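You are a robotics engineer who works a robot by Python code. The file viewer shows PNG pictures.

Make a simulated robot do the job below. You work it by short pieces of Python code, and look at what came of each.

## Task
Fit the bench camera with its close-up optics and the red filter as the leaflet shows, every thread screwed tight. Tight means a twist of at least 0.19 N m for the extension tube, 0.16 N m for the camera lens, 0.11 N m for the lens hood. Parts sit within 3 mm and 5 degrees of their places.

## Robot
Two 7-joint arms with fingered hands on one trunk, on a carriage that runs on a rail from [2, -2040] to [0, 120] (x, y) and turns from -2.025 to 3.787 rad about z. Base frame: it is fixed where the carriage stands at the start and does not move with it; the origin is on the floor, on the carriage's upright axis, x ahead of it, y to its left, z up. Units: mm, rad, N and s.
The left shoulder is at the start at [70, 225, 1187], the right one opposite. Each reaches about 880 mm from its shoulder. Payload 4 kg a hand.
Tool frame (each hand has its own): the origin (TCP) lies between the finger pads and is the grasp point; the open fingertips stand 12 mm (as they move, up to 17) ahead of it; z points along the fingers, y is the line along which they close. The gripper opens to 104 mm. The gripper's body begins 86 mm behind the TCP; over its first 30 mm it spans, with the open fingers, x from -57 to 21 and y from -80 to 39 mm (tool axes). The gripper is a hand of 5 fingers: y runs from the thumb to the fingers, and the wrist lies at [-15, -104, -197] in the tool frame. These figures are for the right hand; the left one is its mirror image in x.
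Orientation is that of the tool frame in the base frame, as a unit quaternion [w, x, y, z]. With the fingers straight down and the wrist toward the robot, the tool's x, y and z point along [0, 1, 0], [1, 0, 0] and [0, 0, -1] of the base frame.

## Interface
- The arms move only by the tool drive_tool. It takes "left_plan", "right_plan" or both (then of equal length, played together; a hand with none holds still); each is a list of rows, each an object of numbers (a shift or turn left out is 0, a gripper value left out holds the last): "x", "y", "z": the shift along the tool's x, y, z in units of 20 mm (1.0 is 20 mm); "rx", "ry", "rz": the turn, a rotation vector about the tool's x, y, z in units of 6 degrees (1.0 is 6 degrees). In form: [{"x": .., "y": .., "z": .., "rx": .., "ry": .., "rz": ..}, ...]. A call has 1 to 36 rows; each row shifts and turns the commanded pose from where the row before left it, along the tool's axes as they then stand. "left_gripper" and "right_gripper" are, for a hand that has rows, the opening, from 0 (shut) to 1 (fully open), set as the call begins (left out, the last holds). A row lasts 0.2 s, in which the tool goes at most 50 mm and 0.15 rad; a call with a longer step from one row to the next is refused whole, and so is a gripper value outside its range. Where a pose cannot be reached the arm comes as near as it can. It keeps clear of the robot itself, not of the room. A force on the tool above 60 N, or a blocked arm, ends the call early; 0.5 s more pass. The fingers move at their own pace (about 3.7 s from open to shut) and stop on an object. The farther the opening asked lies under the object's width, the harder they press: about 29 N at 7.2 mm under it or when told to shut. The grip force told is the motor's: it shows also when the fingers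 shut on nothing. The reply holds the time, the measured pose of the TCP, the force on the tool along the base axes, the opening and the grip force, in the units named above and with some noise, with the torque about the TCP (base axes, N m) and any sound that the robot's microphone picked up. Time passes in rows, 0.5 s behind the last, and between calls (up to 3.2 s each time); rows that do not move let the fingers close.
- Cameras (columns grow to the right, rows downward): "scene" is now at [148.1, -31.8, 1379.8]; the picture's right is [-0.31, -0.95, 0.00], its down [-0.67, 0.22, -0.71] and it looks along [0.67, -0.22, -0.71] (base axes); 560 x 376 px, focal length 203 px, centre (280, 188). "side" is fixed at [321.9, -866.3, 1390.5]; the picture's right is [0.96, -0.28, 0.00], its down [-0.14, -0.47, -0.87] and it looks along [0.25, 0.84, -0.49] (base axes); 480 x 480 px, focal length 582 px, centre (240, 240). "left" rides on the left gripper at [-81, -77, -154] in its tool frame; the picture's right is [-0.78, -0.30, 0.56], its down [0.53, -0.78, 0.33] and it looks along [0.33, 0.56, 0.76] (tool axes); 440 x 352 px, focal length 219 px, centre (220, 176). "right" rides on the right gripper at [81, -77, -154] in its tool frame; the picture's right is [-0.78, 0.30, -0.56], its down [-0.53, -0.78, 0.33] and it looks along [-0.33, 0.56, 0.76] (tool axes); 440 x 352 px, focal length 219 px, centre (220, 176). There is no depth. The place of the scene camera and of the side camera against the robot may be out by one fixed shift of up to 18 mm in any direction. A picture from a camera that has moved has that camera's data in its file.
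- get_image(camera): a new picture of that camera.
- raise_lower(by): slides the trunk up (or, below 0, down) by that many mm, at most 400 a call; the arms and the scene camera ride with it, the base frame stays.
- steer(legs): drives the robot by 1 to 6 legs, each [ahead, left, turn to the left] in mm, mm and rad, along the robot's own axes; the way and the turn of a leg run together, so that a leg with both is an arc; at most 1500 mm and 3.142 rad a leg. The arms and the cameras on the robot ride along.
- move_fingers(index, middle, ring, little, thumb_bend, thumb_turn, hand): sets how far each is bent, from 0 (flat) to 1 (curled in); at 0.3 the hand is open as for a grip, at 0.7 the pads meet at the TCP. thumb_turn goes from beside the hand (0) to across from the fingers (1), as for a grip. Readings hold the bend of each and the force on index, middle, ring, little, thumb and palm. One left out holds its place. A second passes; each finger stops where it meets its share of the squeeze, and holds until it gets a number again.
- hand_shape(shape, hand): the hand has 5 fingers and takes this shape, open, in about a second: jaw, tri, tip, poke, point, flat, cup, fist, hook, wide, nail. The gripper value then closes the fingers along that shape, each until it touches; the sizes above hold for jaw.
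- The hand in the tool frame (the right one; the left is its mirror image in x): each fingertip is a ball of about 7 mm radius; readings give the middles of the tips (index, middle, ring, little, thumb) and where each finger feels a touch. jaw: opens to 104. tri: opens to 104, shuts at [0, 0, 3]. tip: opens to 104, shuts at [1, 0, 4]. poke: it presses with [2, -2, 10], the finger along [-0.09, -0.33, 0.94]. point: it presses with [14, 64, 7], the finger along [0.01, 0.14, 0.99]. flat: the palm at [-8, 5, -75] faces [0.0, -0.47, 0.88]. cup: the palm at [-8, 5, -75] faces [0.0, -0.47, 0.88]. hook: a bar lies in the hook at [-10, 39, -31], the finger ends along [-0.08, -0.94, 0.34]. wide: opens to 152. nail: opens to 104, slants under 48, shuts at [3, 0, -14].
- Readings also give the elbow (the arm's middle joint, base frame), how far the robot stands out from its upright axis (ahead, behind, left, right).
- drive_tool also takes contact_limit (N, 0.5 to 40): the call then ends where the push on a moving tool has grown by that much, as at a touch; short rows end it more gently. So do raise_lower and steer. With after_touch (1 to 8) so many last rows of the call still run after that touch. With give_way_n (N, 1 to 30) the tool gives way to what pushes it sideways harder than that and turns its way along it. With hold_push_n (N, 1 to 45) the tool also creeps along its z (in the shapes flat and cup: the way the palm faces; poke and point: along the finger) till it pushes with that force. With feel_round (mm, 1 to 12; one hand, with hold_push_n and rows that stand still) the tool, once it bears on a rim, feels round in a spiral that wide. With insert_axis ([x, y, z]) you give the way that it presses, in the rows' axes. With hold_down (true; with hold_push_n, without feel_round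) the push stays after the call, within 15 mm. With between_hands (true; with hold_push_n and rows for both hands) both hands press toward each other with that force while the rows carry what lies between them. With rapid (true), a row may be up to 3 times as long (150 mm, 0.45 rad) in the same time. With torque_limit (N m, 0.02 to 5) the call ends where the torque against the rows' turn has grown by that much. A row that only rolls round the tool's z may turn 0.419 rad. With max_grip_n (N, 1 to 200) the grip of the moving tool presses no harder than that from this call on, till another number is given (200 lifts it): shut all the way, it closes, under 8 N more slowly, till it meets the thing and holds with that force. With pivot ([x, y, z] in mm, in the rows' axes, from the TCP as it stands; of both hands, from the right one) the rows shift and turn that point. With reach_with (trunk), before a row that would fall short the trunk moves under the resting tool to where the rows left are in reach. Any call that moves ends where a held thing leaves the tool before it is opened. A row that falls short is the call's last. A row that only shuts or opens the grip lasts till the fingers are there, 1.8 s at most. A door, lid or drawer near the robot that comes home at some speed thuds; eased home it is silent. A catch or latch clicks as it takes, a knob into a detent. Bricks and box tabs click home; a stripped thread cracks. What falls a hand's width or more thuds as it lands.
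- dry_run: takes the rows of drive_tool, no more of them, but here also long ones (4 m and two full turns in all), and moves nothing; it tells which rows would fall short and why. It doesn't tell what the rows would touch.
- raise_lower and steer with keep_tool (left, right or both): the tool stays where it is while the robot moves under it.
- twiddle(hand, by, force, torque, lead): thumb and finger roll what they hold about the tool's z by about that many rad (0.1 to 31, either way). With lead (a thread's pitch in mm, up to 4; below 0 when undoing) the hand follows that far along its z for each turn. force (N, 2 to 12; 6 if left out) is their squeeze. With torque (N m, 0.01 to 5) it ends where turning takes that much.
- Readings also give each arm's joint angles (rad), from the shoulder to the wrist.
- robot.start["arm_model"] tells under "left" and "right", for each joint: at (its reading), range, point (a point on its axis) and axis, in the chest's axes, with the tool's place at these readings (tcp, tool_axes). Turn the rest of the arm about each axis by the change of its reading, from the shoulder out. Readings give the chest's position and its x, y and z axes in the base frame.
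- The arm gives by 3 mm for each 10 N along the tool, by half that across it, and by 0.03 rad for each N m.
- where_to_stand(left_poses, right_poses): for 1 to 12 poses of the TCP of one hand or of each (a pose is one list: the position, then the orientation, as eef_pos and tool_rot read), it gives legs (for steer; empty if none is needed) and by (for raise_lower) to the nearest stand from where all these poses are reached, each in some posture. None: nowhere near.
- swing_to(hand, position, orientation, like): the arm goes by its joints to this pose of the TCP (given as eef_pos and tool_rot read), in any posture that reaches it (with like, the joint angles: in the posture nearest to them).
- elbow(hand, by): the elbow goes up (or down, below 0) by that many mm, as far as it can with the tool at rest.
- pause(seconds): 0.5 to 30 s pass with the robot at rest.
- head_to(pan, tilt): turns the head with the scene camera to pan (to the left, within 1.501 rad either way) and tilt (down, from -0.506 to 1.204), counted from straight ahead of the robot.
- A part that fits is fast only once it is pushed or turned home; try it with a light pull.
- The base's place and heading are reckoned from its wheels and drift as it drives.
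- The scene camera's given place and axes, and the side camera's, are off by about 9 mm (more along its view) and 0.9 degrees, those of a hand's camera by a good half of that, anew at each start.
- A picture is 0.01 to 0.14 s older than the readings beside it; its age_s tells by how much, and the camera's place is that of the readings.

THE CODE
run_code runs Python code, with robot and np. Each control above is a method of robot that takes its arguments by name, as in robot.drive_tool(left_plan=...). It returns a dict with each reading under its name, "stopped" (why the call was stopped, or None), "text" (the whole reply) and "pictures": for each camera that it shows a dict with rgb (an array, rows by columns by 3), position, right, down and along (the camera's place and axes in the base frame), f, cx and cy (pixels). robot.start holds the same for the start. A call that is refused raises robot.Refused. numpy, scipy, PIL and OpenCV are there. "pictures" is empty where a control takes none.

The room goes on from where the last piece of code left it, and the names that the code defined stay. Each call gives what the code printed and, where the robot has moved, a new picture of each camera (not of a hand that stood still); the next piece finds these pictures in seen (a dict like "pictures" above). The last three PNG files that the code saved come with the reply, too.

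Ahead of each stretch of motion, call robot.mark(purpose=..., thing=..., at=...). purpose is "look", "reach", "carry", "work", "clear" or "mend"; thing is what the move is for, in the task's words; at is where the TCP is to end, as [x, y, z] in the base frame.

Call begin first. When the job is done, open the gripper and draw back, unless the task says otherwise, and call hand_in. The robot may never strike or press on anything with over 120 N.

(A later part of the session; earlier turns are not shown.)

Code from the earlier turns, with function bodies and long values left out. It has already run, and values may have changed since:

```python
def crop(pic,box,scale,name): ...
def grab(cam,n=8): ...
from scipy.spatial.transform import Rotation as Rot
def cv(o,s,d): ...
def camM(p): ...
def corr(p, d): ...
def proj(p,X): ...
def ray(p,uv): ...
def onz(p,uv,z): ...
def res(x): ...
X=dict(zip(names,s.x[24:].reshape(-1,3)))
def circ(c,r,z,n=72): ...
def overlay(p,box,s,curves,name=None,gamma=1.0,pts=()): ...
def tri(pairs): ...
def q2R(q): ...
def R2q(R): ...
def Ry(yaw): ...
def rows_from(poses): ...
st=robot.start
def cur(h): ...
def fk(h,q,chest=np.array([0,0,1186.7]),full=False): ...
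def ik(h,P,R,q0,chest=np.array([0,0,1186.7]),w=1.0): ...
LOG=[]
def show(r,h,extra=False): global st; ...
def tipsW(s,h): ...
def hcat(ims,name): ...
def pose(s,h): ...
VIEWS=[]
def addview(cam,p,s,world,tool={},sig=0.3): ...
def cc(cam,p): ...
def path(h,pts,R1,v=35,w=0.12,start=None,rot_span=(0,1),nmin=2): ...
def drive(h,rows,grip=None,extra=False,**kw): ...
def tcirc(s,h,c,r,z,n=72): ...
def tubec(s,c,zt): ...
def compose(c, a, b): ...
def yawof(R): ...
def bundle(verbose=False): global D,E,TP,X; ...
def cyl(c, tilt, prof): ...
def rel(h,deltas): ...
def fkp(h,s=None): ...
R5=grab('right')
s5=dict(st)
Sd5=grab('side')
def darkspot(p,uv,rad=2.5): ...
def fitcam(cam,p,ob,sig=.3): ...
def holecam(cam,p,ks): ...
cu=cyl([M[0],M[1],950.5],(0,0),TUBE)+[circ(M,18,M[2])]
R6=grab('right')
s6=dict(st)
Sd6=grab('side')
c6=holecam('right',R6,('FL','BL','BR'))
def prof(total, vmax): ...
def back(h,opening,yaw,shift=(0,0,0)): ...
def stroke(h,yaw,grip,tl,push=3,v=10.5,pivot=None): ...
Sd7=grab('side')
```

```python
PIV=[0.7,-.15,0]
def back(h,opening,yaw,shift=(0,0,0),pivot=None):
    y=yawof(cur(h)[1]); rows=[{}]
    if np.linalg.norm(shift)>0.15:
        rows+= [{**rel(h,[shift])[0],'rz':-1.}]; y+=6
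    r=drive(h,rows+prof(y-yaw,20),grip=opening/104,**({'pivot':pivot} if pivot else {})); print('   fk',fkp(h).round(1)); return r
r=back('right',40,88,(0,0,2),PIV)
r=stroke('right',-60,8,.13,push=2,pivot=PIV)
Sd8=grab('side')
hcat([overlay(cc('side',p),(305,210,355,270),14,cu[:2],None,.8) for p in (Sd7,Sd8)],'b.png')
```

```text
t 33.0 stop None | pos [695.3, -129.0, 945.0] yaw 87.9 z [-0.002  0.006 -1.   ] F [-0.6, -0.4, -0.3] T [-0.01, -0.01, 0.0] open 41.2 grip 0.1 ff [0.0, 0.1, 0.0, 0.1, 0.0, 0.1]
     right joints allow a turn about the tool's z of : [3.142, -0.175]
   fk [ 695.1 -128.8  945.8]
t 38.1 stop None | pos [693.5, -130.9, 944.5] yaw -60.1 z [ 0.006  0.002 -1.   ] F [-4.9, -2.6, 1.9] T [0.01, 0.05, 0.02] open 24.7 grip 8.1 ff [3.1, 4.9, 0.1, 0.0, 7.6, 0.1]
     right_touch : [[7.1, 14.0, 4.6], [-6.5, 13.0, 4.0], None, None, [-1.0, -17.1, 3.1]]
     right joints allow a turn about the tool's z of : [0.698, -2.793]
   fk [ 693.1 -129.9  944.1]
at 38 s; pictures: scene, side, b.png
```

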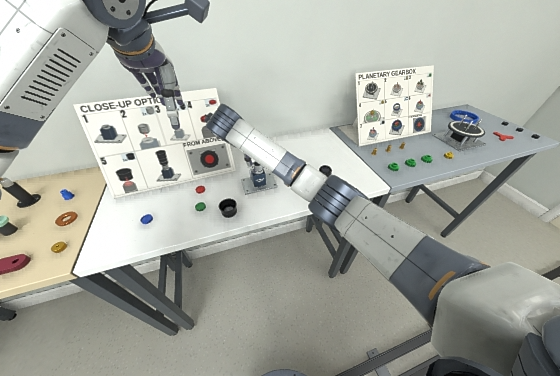

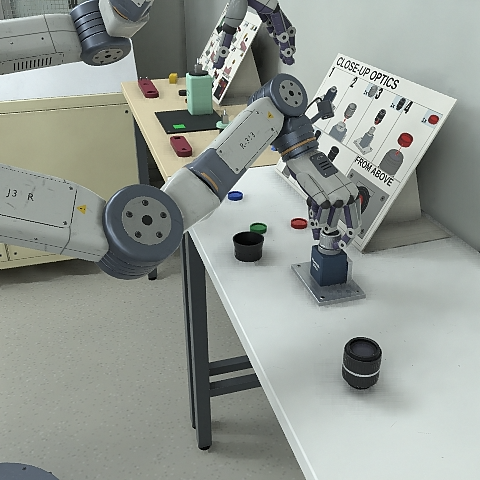

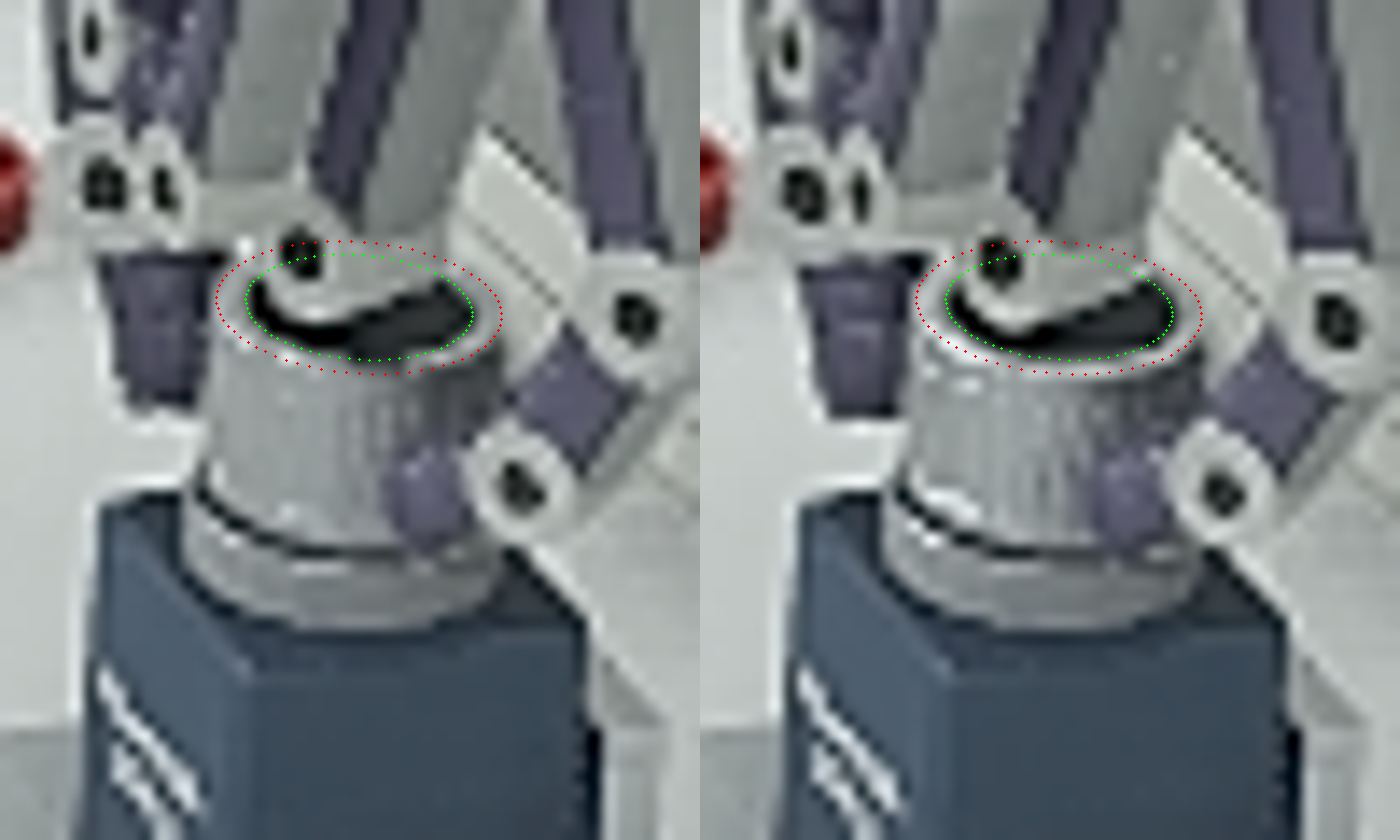

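```python
r=drive('right',rel('right',[(-.6,-.25,1),(-.6,-.25,1.2)])+[{},{},{}]); print(fkp('right'))
```

```text
t 39.2 stop None | pos [692.9, -130.7, 945.3] yaw -60.1 z [ 0.006  0.002 -1.   ] F [-3.5, -3.3, -0.8] T [0.0, 0.01, 0.03] open 24.6 grip 8.4 ff [3.8, 4.8, 0.0, 0.0, 6.7, 0.0]
     left_mean force : [0.01, 0.5, 0.22]
     right_mean force : [-2.93, -3.49, 0.13]
     right_touch : [[7.1, 14.2, 3.4], [-7.0, 13.1, 4.0], None, None, [0.3, -16.8, 2.8]]
     right joints allow a turn about the tool's z of : [0.698, -2.793]
[ 692.252 -130.914  945.174]
at 39 s; pictures: scene, side
```

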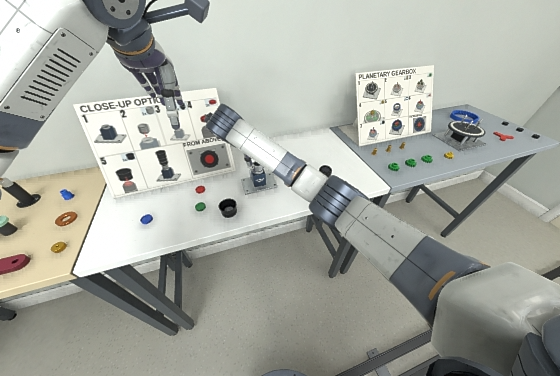

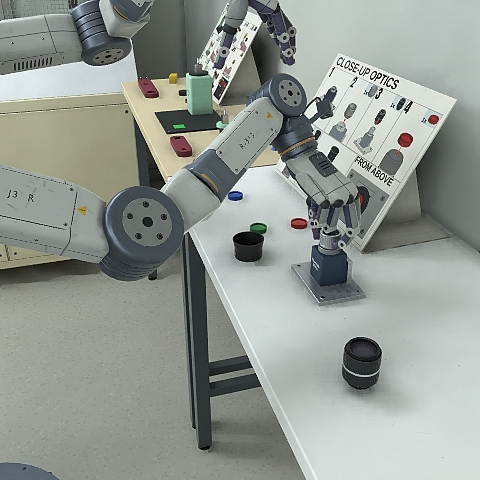

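```python
r=drive('right',rel('right',[(-.3,-.3,1.2),(-.3,-.3,1.3)])+[{},{},{}]); print(fkp('right'))
Sd9=grab('side')
hcat([overlay(cc('side',p),(305,210,355,270),14,cu[:2],None,.8) for p in (Sd8,Sd9)],'b.png')
```

```text
t 40.3 stop None | pos [692.6, -131.0, 945.6] yaw -60.0 z [ 0.004  0.001 -1.   ] F [-2.2, -2.2, -3.3] T [-0.03, 0.0, 0.05] open 25.9 grip 8.1 ff [3.9, 3.9, 0.1, 0.1, 6.7, 0.1]
     left_mean force : [0.04, 0.13, 0.28]
     right_mean force : [-2.8, -2.23, -3.3]
     right_touch : [[6.5, 14.3, 4.5], [-5.7, 12.6, 4.1], None, None, [0.7, -16.8, 3.0]]
     right joints allow a turn about the tool's z of : [0.698, -2.793]
[ 691.209 -131.106  945.412]
at 40 s; pictures: scene, side, b.png
```

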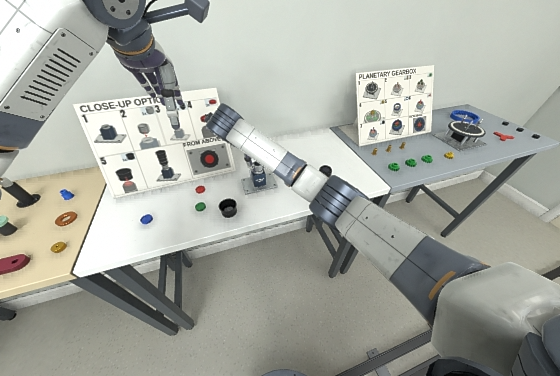

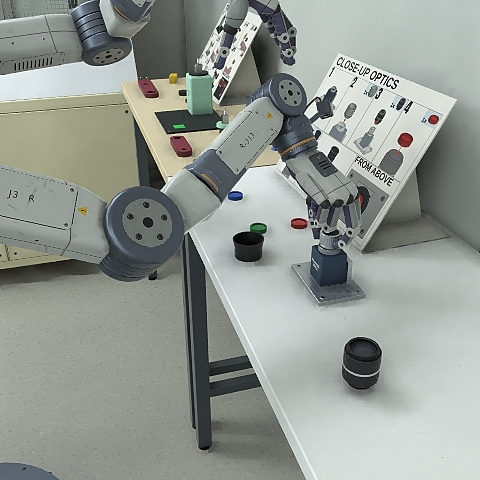

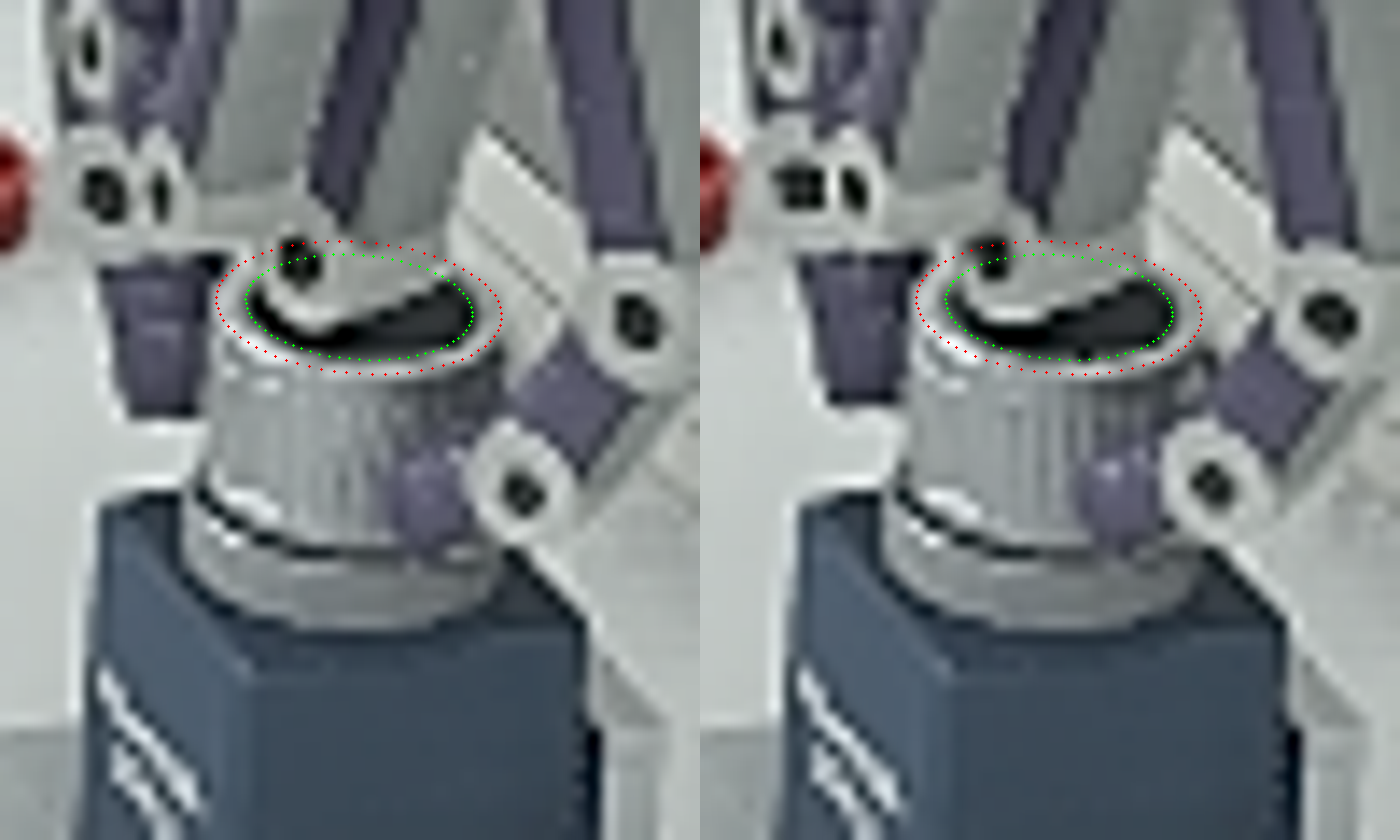

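```python
PIV=[1.75,-.5,0]
for i in range(3):
    r=back('right',40,88,(0,0,-1.5 if i==0 else -.4),PIV)
    r=stroke('right',-60,8,.13,push=0,pivot=PIV)
    if r['stopped']: break
Sd10=grab('side')
hcat([overlay(cc('side',p),(305,210,355,270),14,cu[:2],None,.8) for p in (Sd9,Sd10)],'b.png')
```

```text
t 43.9 stop None | pos [696.5, -128.0, 947.5] yaw 88.3 z [ 0.     0.004 -1.   ] F [0.3, -0.8, 0.9] T [0.02, 0.02, 0.01] open 39.2 grip 0.1 ff [0.0, 0.1, 0.0, 0.0, 0.1, 0.0]
     right joints allow a turn about the tool's z of : [3.142, -0.175]
   fk [ 695.2 -127.7  947.5]
t 48.5 stop None | pos [691.1, -130.4, 946.3] yaw -60.2 z [ 0.001  0.002 -1.   ] F [-4.3, -3.7, 0.5] T [-0.03, 0.05, -0.02] open 25.8 grip 8.1 ff [4.2, 4.9, 0.0, 0.0, 7.5, 0.1]
     right_touch : [[8.0, 15.6, 3.9], [-5.7, 12.8, 3.9], None, None, [0.3, -16.6, 2.1]]
     right joints allow a turn about the tool's z of : [0.698, -2.793]
   fk [ 692.2 -131.   945.5]
t 52.8 stop None | pos [693.7, -127.1, 946.3] yaw 87.9 z [ 0.002  0.006 -1.   ] F [0.1, -0.1, 0.5] T [0.01, 0.01, 0.03] open 39.6 grip 0.1 ff [0.0, 0.0, 0.1, 0.0, 0.1, 0.0]
     right joints allow a turn about the tool's z of : [3.142, -0.175]
   fk [ 694.1 -127.4  945.8]
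t 57.2 stop None | pos [692.8, -130.4, 946.8] yaw -60.1 z [ 0.003  0.003 -1.   ] F [-3.2, -3.8, -0.3] T [-0.04, 0.0, 0.03] open 24.1 grip 8.2 ff [4.3, 5.3, 0.0, 0.1, 7.0, 0.0]
     right_touch : [[6.4, 13.9, 3.6], [-7.5, 13.3, 4.0], None, None, [-1.4, -16.9, 3.2]]
     right joints allow a turn about the tool's z of : [0.698, -2.793]
   fk [ 691.7 -130.6  944.5]
t 60.6 stop None | pos [695.9, -127.1, 945.8] yaw 88.3 z [-0.002  0.004 -1.   ] F [0.1, -0.7, 0.5] T [0.01, 0.03, -0.03] open 39.3 grip 0.1 ff [0.1, 0.0, 0.0, 0.0, 0.0, 0.0]
     right joints allow a turn about the tool's z of : [3.142, -0.175]
   fk [ 695.4 -126.6  945.7]
t 65.6 stop None | pos [691.9, -132.6, 945.9] yaw -60.3 z [ 0.003  0.003 -1.   ] F [-3.8, -4.3, 0.2] T [-0.01, 0.02, 0.03] open 23.6 grip 8.1 ff [5.7, 3.2, 0.1, 0.0, 7.7, 0.0]
     right_touch : [[8.7, 13.3, 3.5], [-6.1, 10.3, 3.5], None, None, [-0.5, -18.3, 2.9]]
     right joints allow a turn about the tool's z of : [0.698, -2.793]
   fk [ 692.4 -131.8  944.5]
at 66 s; pictures: scene, side, b.png
```

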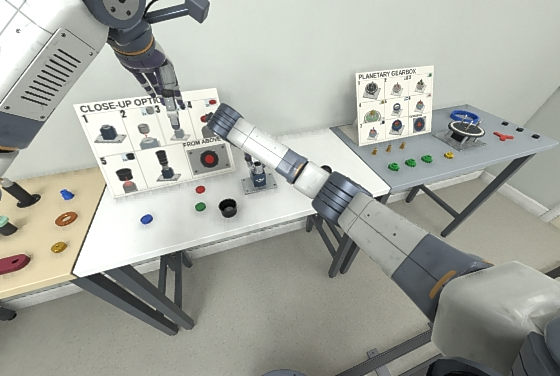

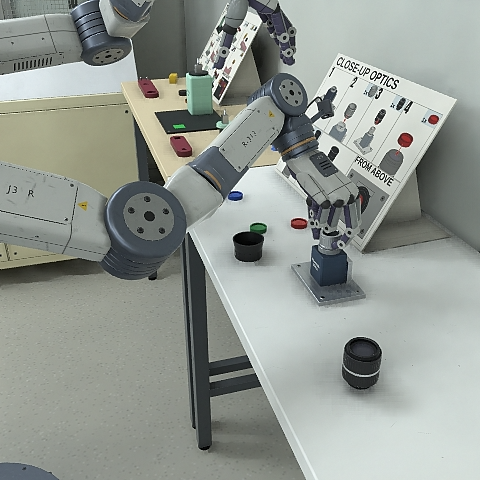

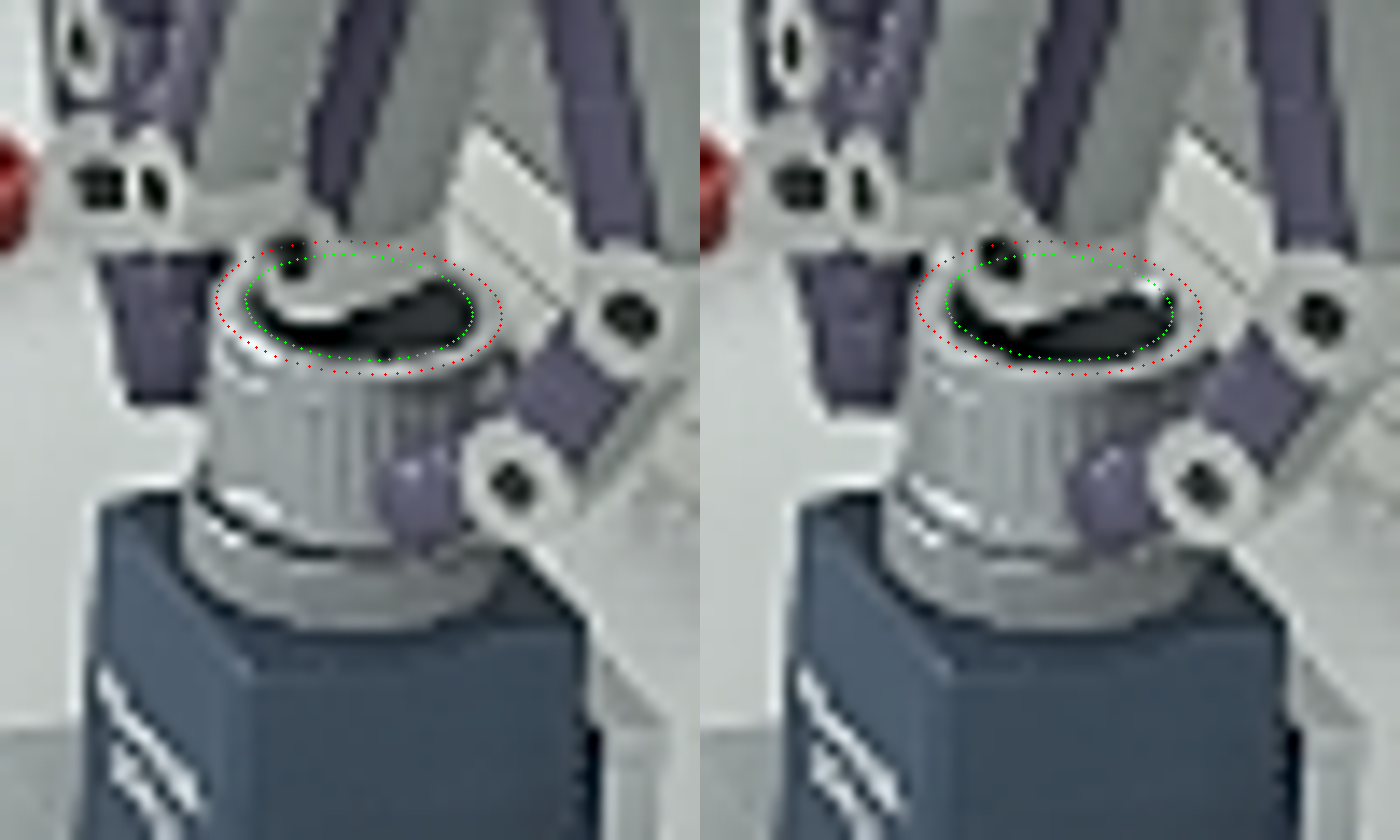

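```python
R10=grab('right'); s10=dict(st)
PIV=[1.75,0.2,0]
for i in range(3):
    r=back('right',40,88,(0,1.0,-.3) if i==0 else (0,0,0),PIV)
    if i==0: R11=grab('right'); s11=dict(st)
    r=stroke('right',-60,8,.13,push=0,pivot=PIV)
    if r['stopped']: break
Sd11=grab('side')
hcat([overlay(cc('side',p),(305,210,355,270),14,cu[:2],None,.8) for p in (Sd10,Sd11)],'b.png')
hcat([overlay(p,(175,185,245,250),11,[],None,1) for p in (R10,R11)],'a.png')
```

```text
t 69.8 stop None | pos [695.6, -129.8, 945.1] yaw 88.4 z [-0.002  0.004 -1.   ] F [-0.8, 0.2, 0.8] T [-0.02, 0.04, -0.02] open 38.1 grip 0.0 ff [0.1, 0.1, 0.0, 0.1, 0.0, 0.1]
     right joints allow a turn about the tool's z of : [3.142, -0.175]
   fk [ 694.8 -128.8  944.4]
t 74.2 stop None | pos [693.3, -132.1, 945.6] yaw -60.2 z [ 0.004 -0.001 -1.   ] F [-0.2, -2.5, -0.5] T [-0.01, 0.02, 0.02] open 24.4 grip 7.8 ff [7.6, 3.8, 0.0, 0.1, 7.4, 0.1]
     right_touch : [[7.0, 13.9, 4.9], [-7.0, 12.2, 3.1], None, None, [0.1, -18.5, 3.0]]
     right joints allow a turn about the tool's z of : [0.698, -2.793]
   fk [ 691.9 -130.8  946.1]
t 77.3 stop None | pos [695.5, -127.5, 947.9] yaw 88.2 z [ 0.     0.006 -1.   ] F [0.5, -0.9, -0.1] T [-0.02, -0.04, -0.04] open 41.0 grip 0.1 ff [0.1, 0.0, 0.0, 0.0, 0.0, 0.0]
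     right joints allow a turn about the tool's z of : [3.142, -0.175]
   fk [ 694.6 -127.3  947.3]
t 82.0 stop None | pos [691.5, -130.6, 945.9] yaw -60.3 z [ 0.003 -0.003 -1.   ] F [-2.9, -3.5, 0.3] T [-0.02, -0.02, 0.05] open 25.6 grip 8.2 ff [5.2, 3.0, 0.0, 0.0, 6.8, 0.1]
     right_touch : [[8.5, 14.1, 4.3], [-6.5, 12.6, 3.5], None, None, [0.4, -17.1, 3.0]]
     right joints allow a turn about the tool's z of : [0.698, -2.793]
   fk [ 692.  -130.5  944.4]
t 85.8 stop None | pos [696.8, -128.7, 946.0] yaw 88.2 z [ 0.002  0.002 -1.   ] F [0.6, 0.4, 0.0] T [0.0, -0.03, -0.04] open 40.0 grip 0.0 ff [0.1, 0.1, 0.0, 0.1, 0.1, 0.0]
     right joints allow a turn about the tool's z of : [3.142, -0.175]
   fk [ 695.9 -127.9  946.3]
t 89.6 stop stopped in row 13 (right hand): the torque grew by the amount asked; the commanded pose is now the measured one | pos [694.0, -133.5, 944.9] yaw -7.9 z [ 0.006  0.008 -1.   ] F [-0.4, -1.7, 0.2] T [-0.03, 0.02, 0.16] open 25.1 grip 8.0 ff [4.6, 2.8, 0.0, 0.1, 7.9, 0.0]
     right_touch : [[6.6, 13.8, 5.1], [-7.2, 10.9, 4.2], None, None, [0.3, -18.9, 1.9]]
     right joints allow a turn about the tool's z of : [1.571, -1.745]
     stopped in row 13 (right hand) : the torque grew by the amount asked; the commanded pose is now the measured one
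   fk [ 694.5 -132.4  945.5]
at 90 s; pictures: scene, right, side, b.png, a.png
```

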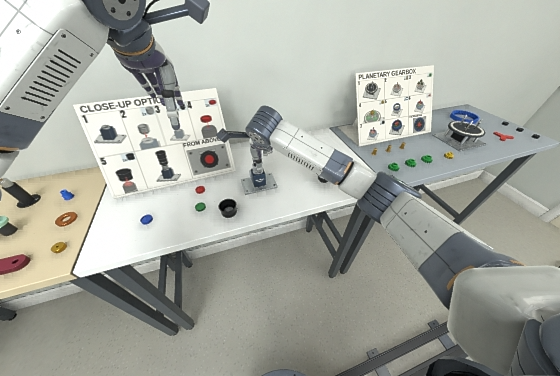

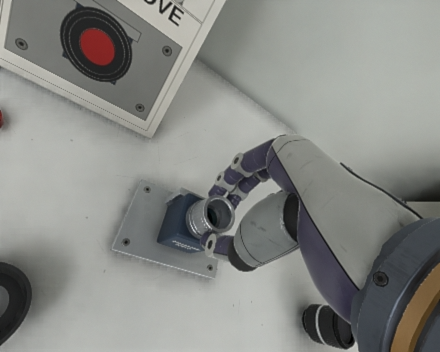

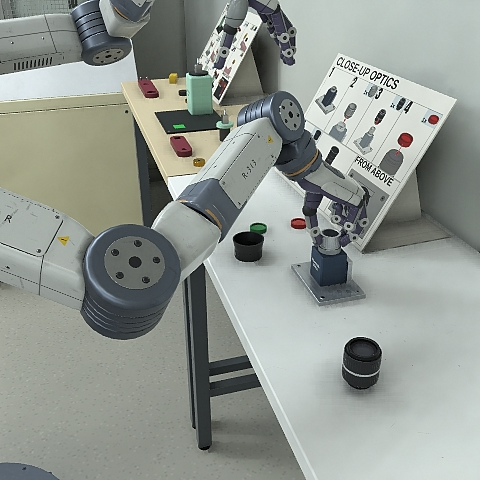

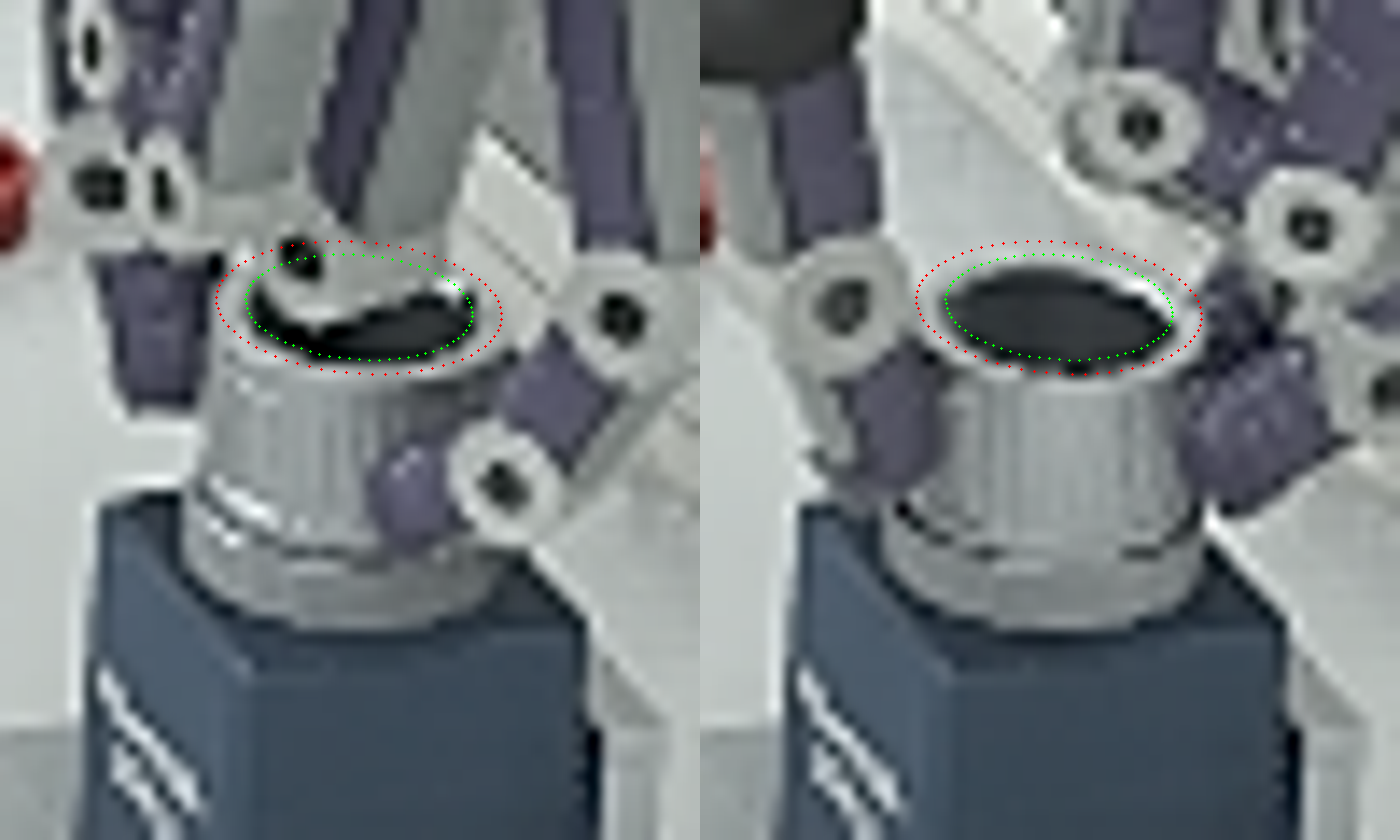

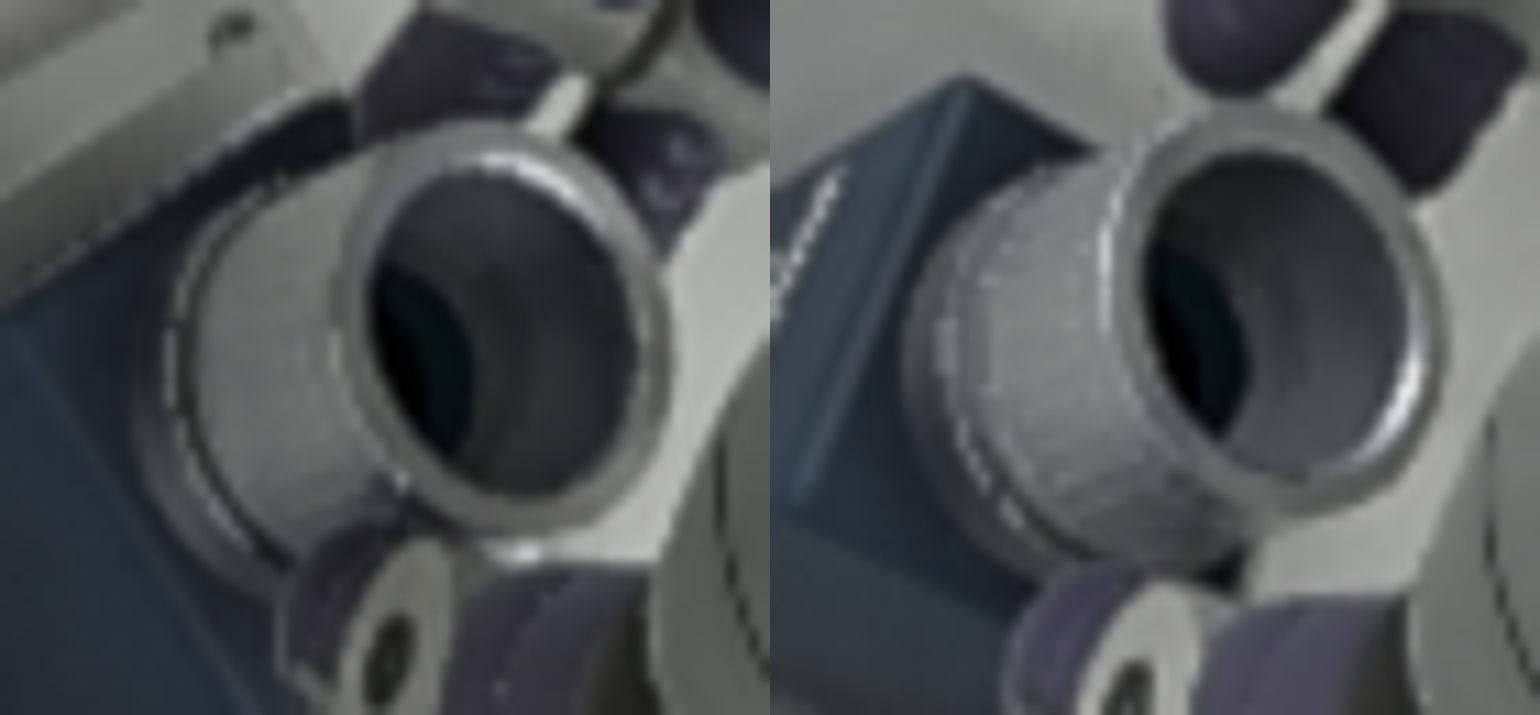

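```python
r=drive('right',[{},{}]+[{'rz':.25}]*22,grip=0,max_grip_n=20,torque_limit=0.13); print(fkp('right'))
```

```text
t 92.6 stop stopped in row 8 (right hand): the torque grew by the amount asked; the commanded pose is now the measured one | pos [694.3, -135.3, 945.4] yaw -14.7 z [ 0.007  0.008 -1.   ] F [-0.7, -5.1, -0.3] T [-0.01, 0.01, 0.19] open 18.7 grip 19.6 ff [12.9, 7.3, 0.1, 0.1, 21.5, 0.1]
     right_touch : [[9.5, 13.7, 3.7], [-6.0, 11.0, 4.1], None, None, [1.1, -19.1, 2.9]]
     right joints allow a turn about the tool's z of : [1.396, -1.92]
     stopped in row 8 (right hand) : the torque grew by the amount asked; the commanded pose is now the measured one
[ 693.775 -133.574  944.992]
at 93 s; pictures: scene, right, side
```

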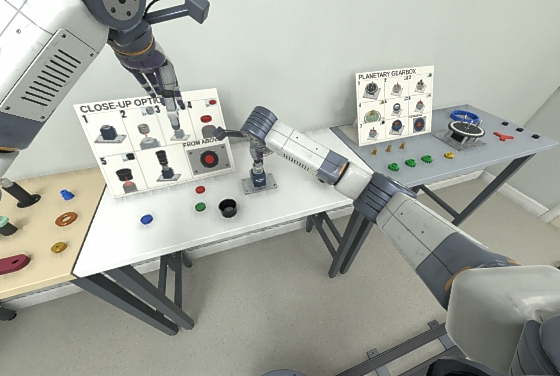

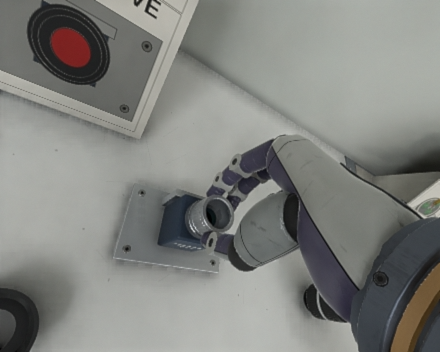

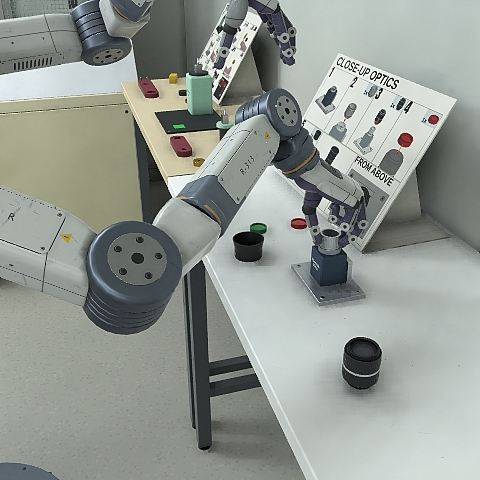

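```python
r=drive('right',[{'rz':.22}]*3,torque_limit=0.2); print(fkp('right'))
```

```text
t 93.4 stop None | pos [694.1, -135.7, 945.4] yaw -18.4 z [ 0.005  0.011 -1.   ] F [-1.9, -5.4, 0.0] T [-0.01, -0.04, 0.33] open 19.1 grip 19.7 ff [13.7, 8.8, 0.0, 0.0, 23.1, 0.0]
     right_touch : [[8.8, 13.5, 4.7], [-4.6, 11.4, 6.2], None, None, [1.2, -17.6, 2.9]]
     right joints allow a turn about the tool's z of : [1.396, -2.094]
[ 693.324 -133.064  945.007]
at 93 s; pictures: scene, right, side
```

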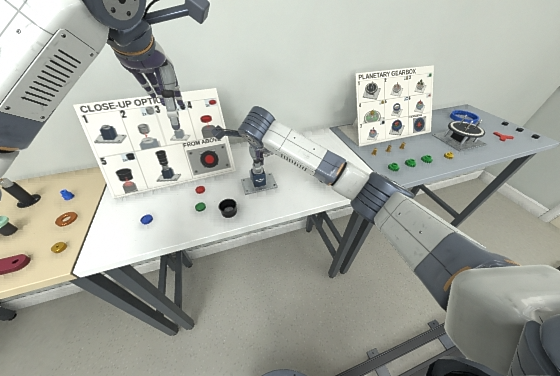

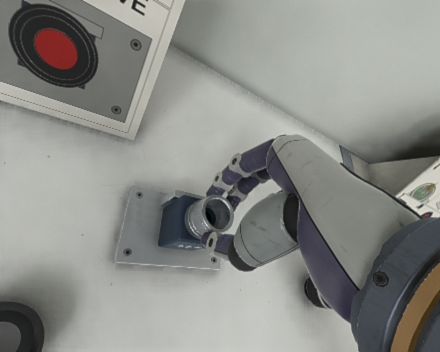

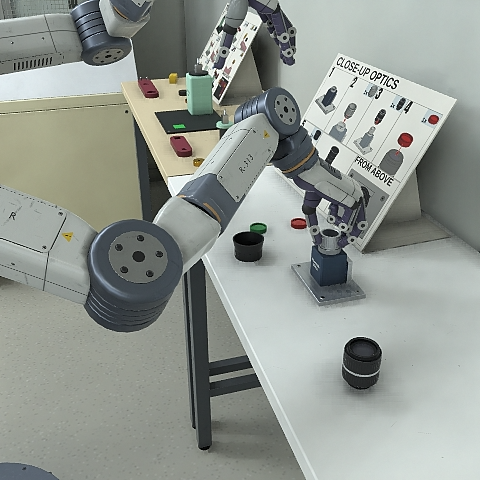

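```python
print([ (r['robot x, y, heading'],r['chest position']) for r in LOG[-3:]])
R12=grab('right'); s12=dict(st); Sd12=grab('side')
for p,s,ks in ((R5,s5,('FL','FR','BR')),(R6,s6,('FL','BL','BR')),(R10,s10,('FL','BL','BR')),(R11,s11,('FL','FR','BR')),(R12,s12,('FL','BL'))):
    c=cc('right',p); ob={k:darkspot(p,proj(c,X[k])) for k in ks}
    print({k:(ob[k]-proj(c,X[k])).round(1) for k in ks})
    addview('right',p,s,ob,sig=.35)
bundle(True)
for v in VIEWS:
    if v['cam']=='right':
        P_,R_=pose(v['s'],'right'); print(round(yawof(R_)),P_,(fkp('right',v['s'])-P_).round(1),(R_.T@(v['fit']['position']-P_)).round(1),(R_.T@(v['p']['position']-P_)).round(1))
overlay(R12,(110,170,245,275),9,[],'a.png',.8)
```

```text
[([-0.1, -0.2, -0.003], [0.1, -0.7, 1186.9]), ([-0.1, -0.2, -0.003], [-0.1, -0.4, 1186.9]), ([-0.1, -0.2, -0.003], [-0.2, -0.3, 1186.9])]
{'FL': array([-0.1, -1.6]), 'FR': array([-0. , -2.1]), 'BR': array([-0. , -2.3])}
{'FL': array([6. , 1.2]), 'BL': array([6. , 1.7]), 'BR': array([3.8, 1.1])}
{'FL': array([6. , 2.3]), 'BL': array([6. , 2.4]), 'BR': array([3.7, 1.5])}
{'FL': array([-0.4, -2.2]), 'FR': array([-0.6, -2.5]), 'BR': array([-0.5, -2.5])}
{'FL': array([2.2, 2.9]), 'BL': array([2.2, 2.5])}
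cost 35.416537961888984 159
side {'mount': [0.1, 0.0], 'FL': [0.0, -0.1], 'FR': [0.0, -0.1], 'BR': [-0.1, -0.1], 'red': [-0.0, 0.1], 'green': [0.0, 0.2], 'hood': [0.0, -0.0], 'lens': [-0.0, 0.1], 'tube': [-0.0, 0.0], 'rtIP-': [0.1, -0.1], 'rttip': [-0.4, 1.0]} [-0.     0.001  0.    -0.    -0.    -0.     0.177  0.223  0.584]
side {'ltIP+': [0.2, -0.1], 'lPIP': [0.2, -0.2], 'lDIP': [0.1, -0.1], 'lttip': [-1.0, 0.4], 'rtIP-': [-0.1, 0.1], 'rttip': [0.6, -0.9]} [ 0.    -0.    -0.     0.     0.     0.    -1.003  0.063 -0.845]
scene {'mount': [-0.1, 0.1], 'BL': [0.1, 0.1], 'FL': [0.1, 0.1], 'FR': [-0.1, 0.1], 'BR': [-0.2, 0.3], 'red': [0.1, -0.2], 'green': [-0.0, -0.2], 'hood': [0.0, 0.2], 'lens': [0.1, -0.4], 'tube': [0.1, 0.2], 'lttip': [0.1, -0.4], 'rtIP+': [0.0, 0.2], 'rPIP': [-0.2, -0.1], 'rDIP': [-0.2, -0.2], 'ritip': [0.3, 0.1], 'rttip': [0.7, 0.8]} [-0.     0.     0.    -0.    -0.     0.    -0.124 -0.282  0.142]
scene {'rtIP+': [-0.2, -0.3], 'rPIP': [0.2, -0.1], 'ritip': [0.2, -0.2]} [ 0.    -0.    -0.     0.     0.    -0.    -0.293  0.17  -0.428]
left {'mount': [0.0, 0.0], 'BL': [0.1, 0.1], 'FL': [0.2, 0.2], 'FR': [-0.1, -0.3], 'BR': [-0.1, 0.1], 'red': [-0.1, -0.1], 'green': [0.0, 0.1], 'hood': [-0.0, -0.1], 'lPIP': [0.0, -0.1], 'lDIP': [0.2, -0.1], 'litip': [0.3, 0.3], 'ltIP+': [-0.1, 0.2], 'lttip': [-0.5, -0.3]} [-0.243 -0.287 -0.136  0.    -0.    -0.     0.028 -0.168 -0.274]
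right {'mount': [-0.0, 0.0], 'FL': [-0.0, 0.0], 'BL': [0.1, 0.0], 'FR': [-0.0, 0.0], 'BR': [-0.1, 0.2], 'lens': [0.0, -0.2], 'tube': [0.1, -0.1]} [ 0.471 -0.055  0.487 -0.     0.002 -0.001  0.     0.    -0.   ]
right {'lens': [-0.1, 0.0], 'tube': [-0.1, 0.0], 'FR': [-0.1, 0.2], 'BR': [0.0, -0.3], 'ritip': [0.9, 0.1], 'rtIP+': [-0.2, -0.1], 'rDIP': [0.2, 0.3], 'rPIP': [-0.0, 0.3], 'rttip': [0.7, -1.7]} [-0.043 -0.127  0.849  0.001 -0.001  0.001 -1.715  1.161  0.553]
right {'lens': [-0.1, 0.0], 'tube': [0.0, -0.1]} [-0.069 -0.263  0.136  0.    -0.    -0.    -0.     0.     0.   ]
side {'mount': [-0.0, -0.1], 'rg_tIP': [0.0, -0.0], 'rg_DIP': [-0.1, 0.0]} [-0.    -0.     0.     0.    -0.    -0.     0.175 -0.073  0.008]
right {'FL': [-0.1, -0.1], 'FR': [-0.1, -0.0], 'BR': [0.2, 0.3], 'hood': [-0.0, -0.1], 'green': [0.1, -0.0], 'red': [-0.1, -0.1], 'rg_tIP': [-0.0, -0.0], 'rg_DIP': [0.0, 0.0]} [ 0.545 -0.017 -1.569  0.     0.    -0.    -0.175  0.075 -0.014]
right {'FL': [-0.1, -0.1], 'FR': [0.0, -0.0], 'BR': [0.0, 0.2]} [ 0.084  0.349 -0.539 -0.    -0.    -0.     0.    -0.     0.   ]
right {'FL': [-0.2, -0.0], 'BL': [0.0, -0.1], 'BR': [0.1, 0.1]} [-0.795  0.068 -0.126 -0.    -0.001  0.001  0.    -0.    -0.   ]
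right {'FL': [-0.2, -0.2], 'BL': [-0.1, -0.0], 'BR': [0.2, 0.3]} [-0.881 -0.44   0.318  0.    -0.     0.001 -0.    -0.    -0.   ]
right {'FL': [-0.1, 0.0], 'FR': [0.1, -0.0], 'BR': [0.1, 0.1]} [ 0.384  0.756 -0.112 -0.001  0.    -0.001  0.    -0.     0.   ]
right {'FL': [0.1, -0.0], 'BL': [-0.1, 0.0]} [ 0.204 -0.132  0.215  0.     0.    -0.     0.     0.     0.   ]
[[ 4.635  6.38   4.048  0.006 -0.002  0.007]
 [-3.892 -4.587 -2.173  0.002 -0.    -0.001]
 [-1.602  2.213 -5.477  0.006  0.007 -0.001]
 [-5.536 -2.29   5.328  0.001  0.009  0.001]]
{'ttip': array([  0.518, -60.853,   2.451]), 'itip': array([ 7.015, 58.333,  3.716]), 'tIP+': array([ 10.522, -53.461, -19.094]), 'tIP-': array([ -7.031, -52.725, -20.213]), 'PIP': array([ 17.442,  43.882, -35.942]), 'DIP': array([ 15.797,  52.141, -12.423]), 'g_tIP': array([  9.167, -31.17 , -14.204]), 'g_DIP': array([17.081, 30.277, -6.417])}
BL [723.  -78.8 865.7] [0.6 0.5 1.5]
BR [ 723.1 -179.3  865.5] [0.5 0.5 1.5]
FL [662.8 -79.1 865.7] [0.5 0.5 1.5]
FR [ 662.9 -179.1  865.7] [0.5 0.5 1.5]
green [642.6  80.9 864.8] [0.7 0.9 1.8]
hood [595.2  -5.9 891.4] [0.6 0.7 1.6]
lens [ 634.8 -361.8  914.1] [0.7 0.5 1.4]
mount [ 692.5 -129.5  927.4] [0.6 0.5 1.4]
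red [725.3  76.9 864.8] [0.8 1.  1.8]
tube [ 588.9 -445.1  883. ] [0.6 0.6 1.5]
0 [ 438.3 -403.5 1215.7] [-0.8 -0.6  0.3] [  84.1  -82.9 -158.7] [  82.7  -78.1 -156.2]
20 [ 587.9 -444.2  974.3] [-1.5  0.6  0.2] [  84.2  -82.9 -158.4] [  82.5  -78.3 -156.5]
20 [ 591.3 -447.   881.1] [-1.3  0.5 -0.7] [  84.7  -83.9 -157.4] [  82.7  -78.9 -154.9]
88 [ 693.9 -132.9  963.5] [-1.   1.5  0. ] [  84.5  -81.6 -158.8] [  82.5  -75.7 -154.8]
88 [ 693.4 -129.8  947.9] [-0.3  0.4 -1. ] [  83.8  -81.5 -157.1] [  82.   -75.7 -154.3]
-60 [ 694.5 -129.2  948.1] [-0.5  0.2 -1.1] [  81.6  -82.8 -155.2] [  79.   -77.2 -153. ]
-60 [ 691.9 -132.6  945.9] [ 0.5  0.8 -1.4] [  83.7  -82.5 -156.7] [  81.   -77.5 -154.8]
88 [ 695.6 -129.8  945.1] [-0.8  1.  -0.7] [  84.3  -81.6 -158.8] [  83.1  -75.8 -156.2]
-18 [ 694.1 -135.7  945.4] [-0.8  2.6 -0.4] [  85.   -84.2 -158.1] [  83.3  -79.2 -155.5]
at 93 s; pictures: a.png
```

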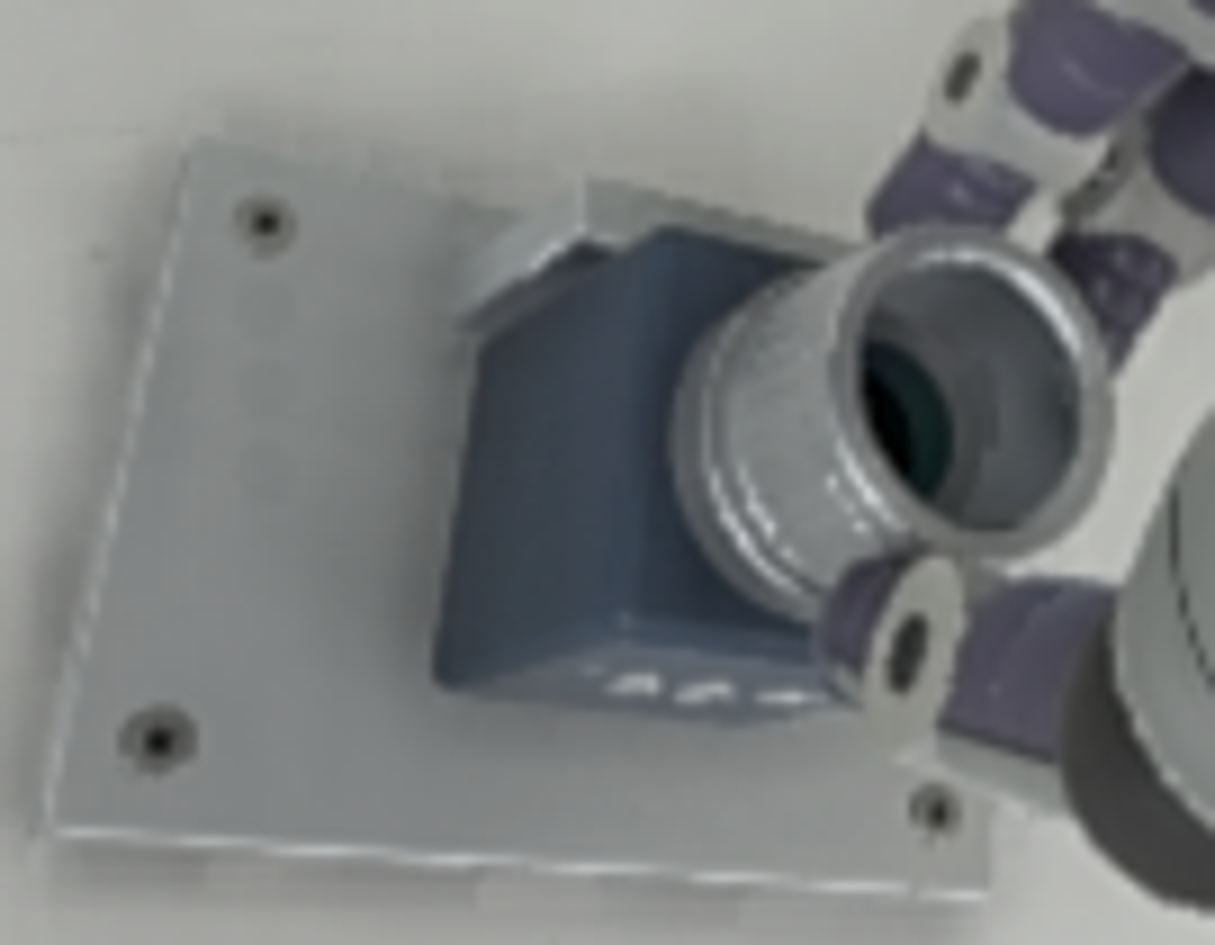

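```python
BIAS={'right':(np.array([-1.3,1.0,1.0]),np.array([-.5,.2,1.5]))}
CO={'right':np.array([81.3,-76.9,-154.]),'left':np.array([-81.3,-76.9,-154.])}
def est(h,pr=False):
    P,R=cur(h); f=fk(h,st[h+'_joint angles'],np.array([-.55,-.25,st['chest position'][2]]))
    Rm=Rot.from_matrix([R,f[1]]).mean().as_matrix()
    pc=robot.get_image(camera=h)['pictures'][h]['position']-Rm@CO[h]
    a=np.array([P+BIAS[h][0],f[0]+BIAS[h][1],pc])
    if pr: print('   est',a.round(1).tolist(),a.mean(0).round(1),'tilt',Rm[:2,2].round(4))
    return a.mean(0),Rm
est('right',True)
robot.mark(purpose='clear',thing='extension tube',at=[693,-133,975])
r=drive('right',rel('right',[(0,0,.1),(0,.3,.1),(0,.5,.3),(0,.5,4),(0,0,10),(0,0,14)]),grip=62/104)
l=X['lens']; Pl=np.array([l[0]-.3,l[1],897.5])
robot.mark(purpose='reach',thing='camera lens',at=Pl.round().tolist())
e=est('right',True)
r=drive('right',path('right',[e[0]+[-5,-25,20],Pl+[0,0,90],Pl+[0,0,40],Pl],Ry(30),v=32,start=e,rot_span=(0,.8)),extra=True)
e=est('right',True)
R13=grab('right'); s13=dict(st)
LENS=[(20,0),(16.3,0),(23,5),(23,27),(23,44),(12.5,56.5)]
hcat([overlay(cc('right',R13),(175,160,275,275),7,c_,None,.55,pts=tipsW(st,'right')) for c_ in (cyl(l,(0,0),LENS),[])],'a.png')
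```

```text
est [[692.8, -134.7, 946.4], [692.8, -132.9, 946.5], [692.7, -133.0, 947.0]] [ 692.8 -133.5  946.6] tilt [0.005 0.011]
t 96.2 stop None | pos [694.0, -131.6, 974.8] yaw -18.7 z [ 0.006  0.009 -1.   ] F [-0.3, 0.3, 0.3] T [0.02, 0.0, -0.02] open 60.6 grip 0.0 ff [0.1, 0.0, 0.0, 0.1, 0.0, 0.0]
     right joints allow a turn about the tool's z of : [1.396, -2.094]
   est [[692.7, -130.6, 975.8], [692.2, -130.7, 975.8], [692.3, -129.2, 976.3]] [ 692.4 -130.2  976. ] tilt [0.006 0.009]
t 99.3 stop None | pos [635.0, -362.3, 896.4] yaw 29.7 z [-0.001 -0.002 -1.   ] F [0.8, -0.5, 0.0] T [0.0, -0.04, -0.01] open 60.6 grip 0.1 ff [0.0, 0.0, 0.0, 0.0, 0.1, 0.1]
     right joints allow a turn about the tool's z of : [3.142, -1.222]
    tips [[9.8, 38.3, 4.3], [-9.6, 38.0, 4.0], [-25.2, -6.2, -55.3], [-36.1, -7.9, -62.0], [0.3, -39.1, 1.9]] q [0.815, 0.911, -0.661, 1.4, 1.272, -1.119, -0.304] elbow [239.0, -483.9, 1051.5] chest [0.2, -0.1, 1188.2]
   est [[633.7, -361.3, 897.4], [633.7, -362.9, 898.5], [633.5, -363.0, 896.5]] [ 633.6 -362.4  897.5] tilt [-0.001 -0.002]
at 99 s; pictures: scene, right, side, a.png
```

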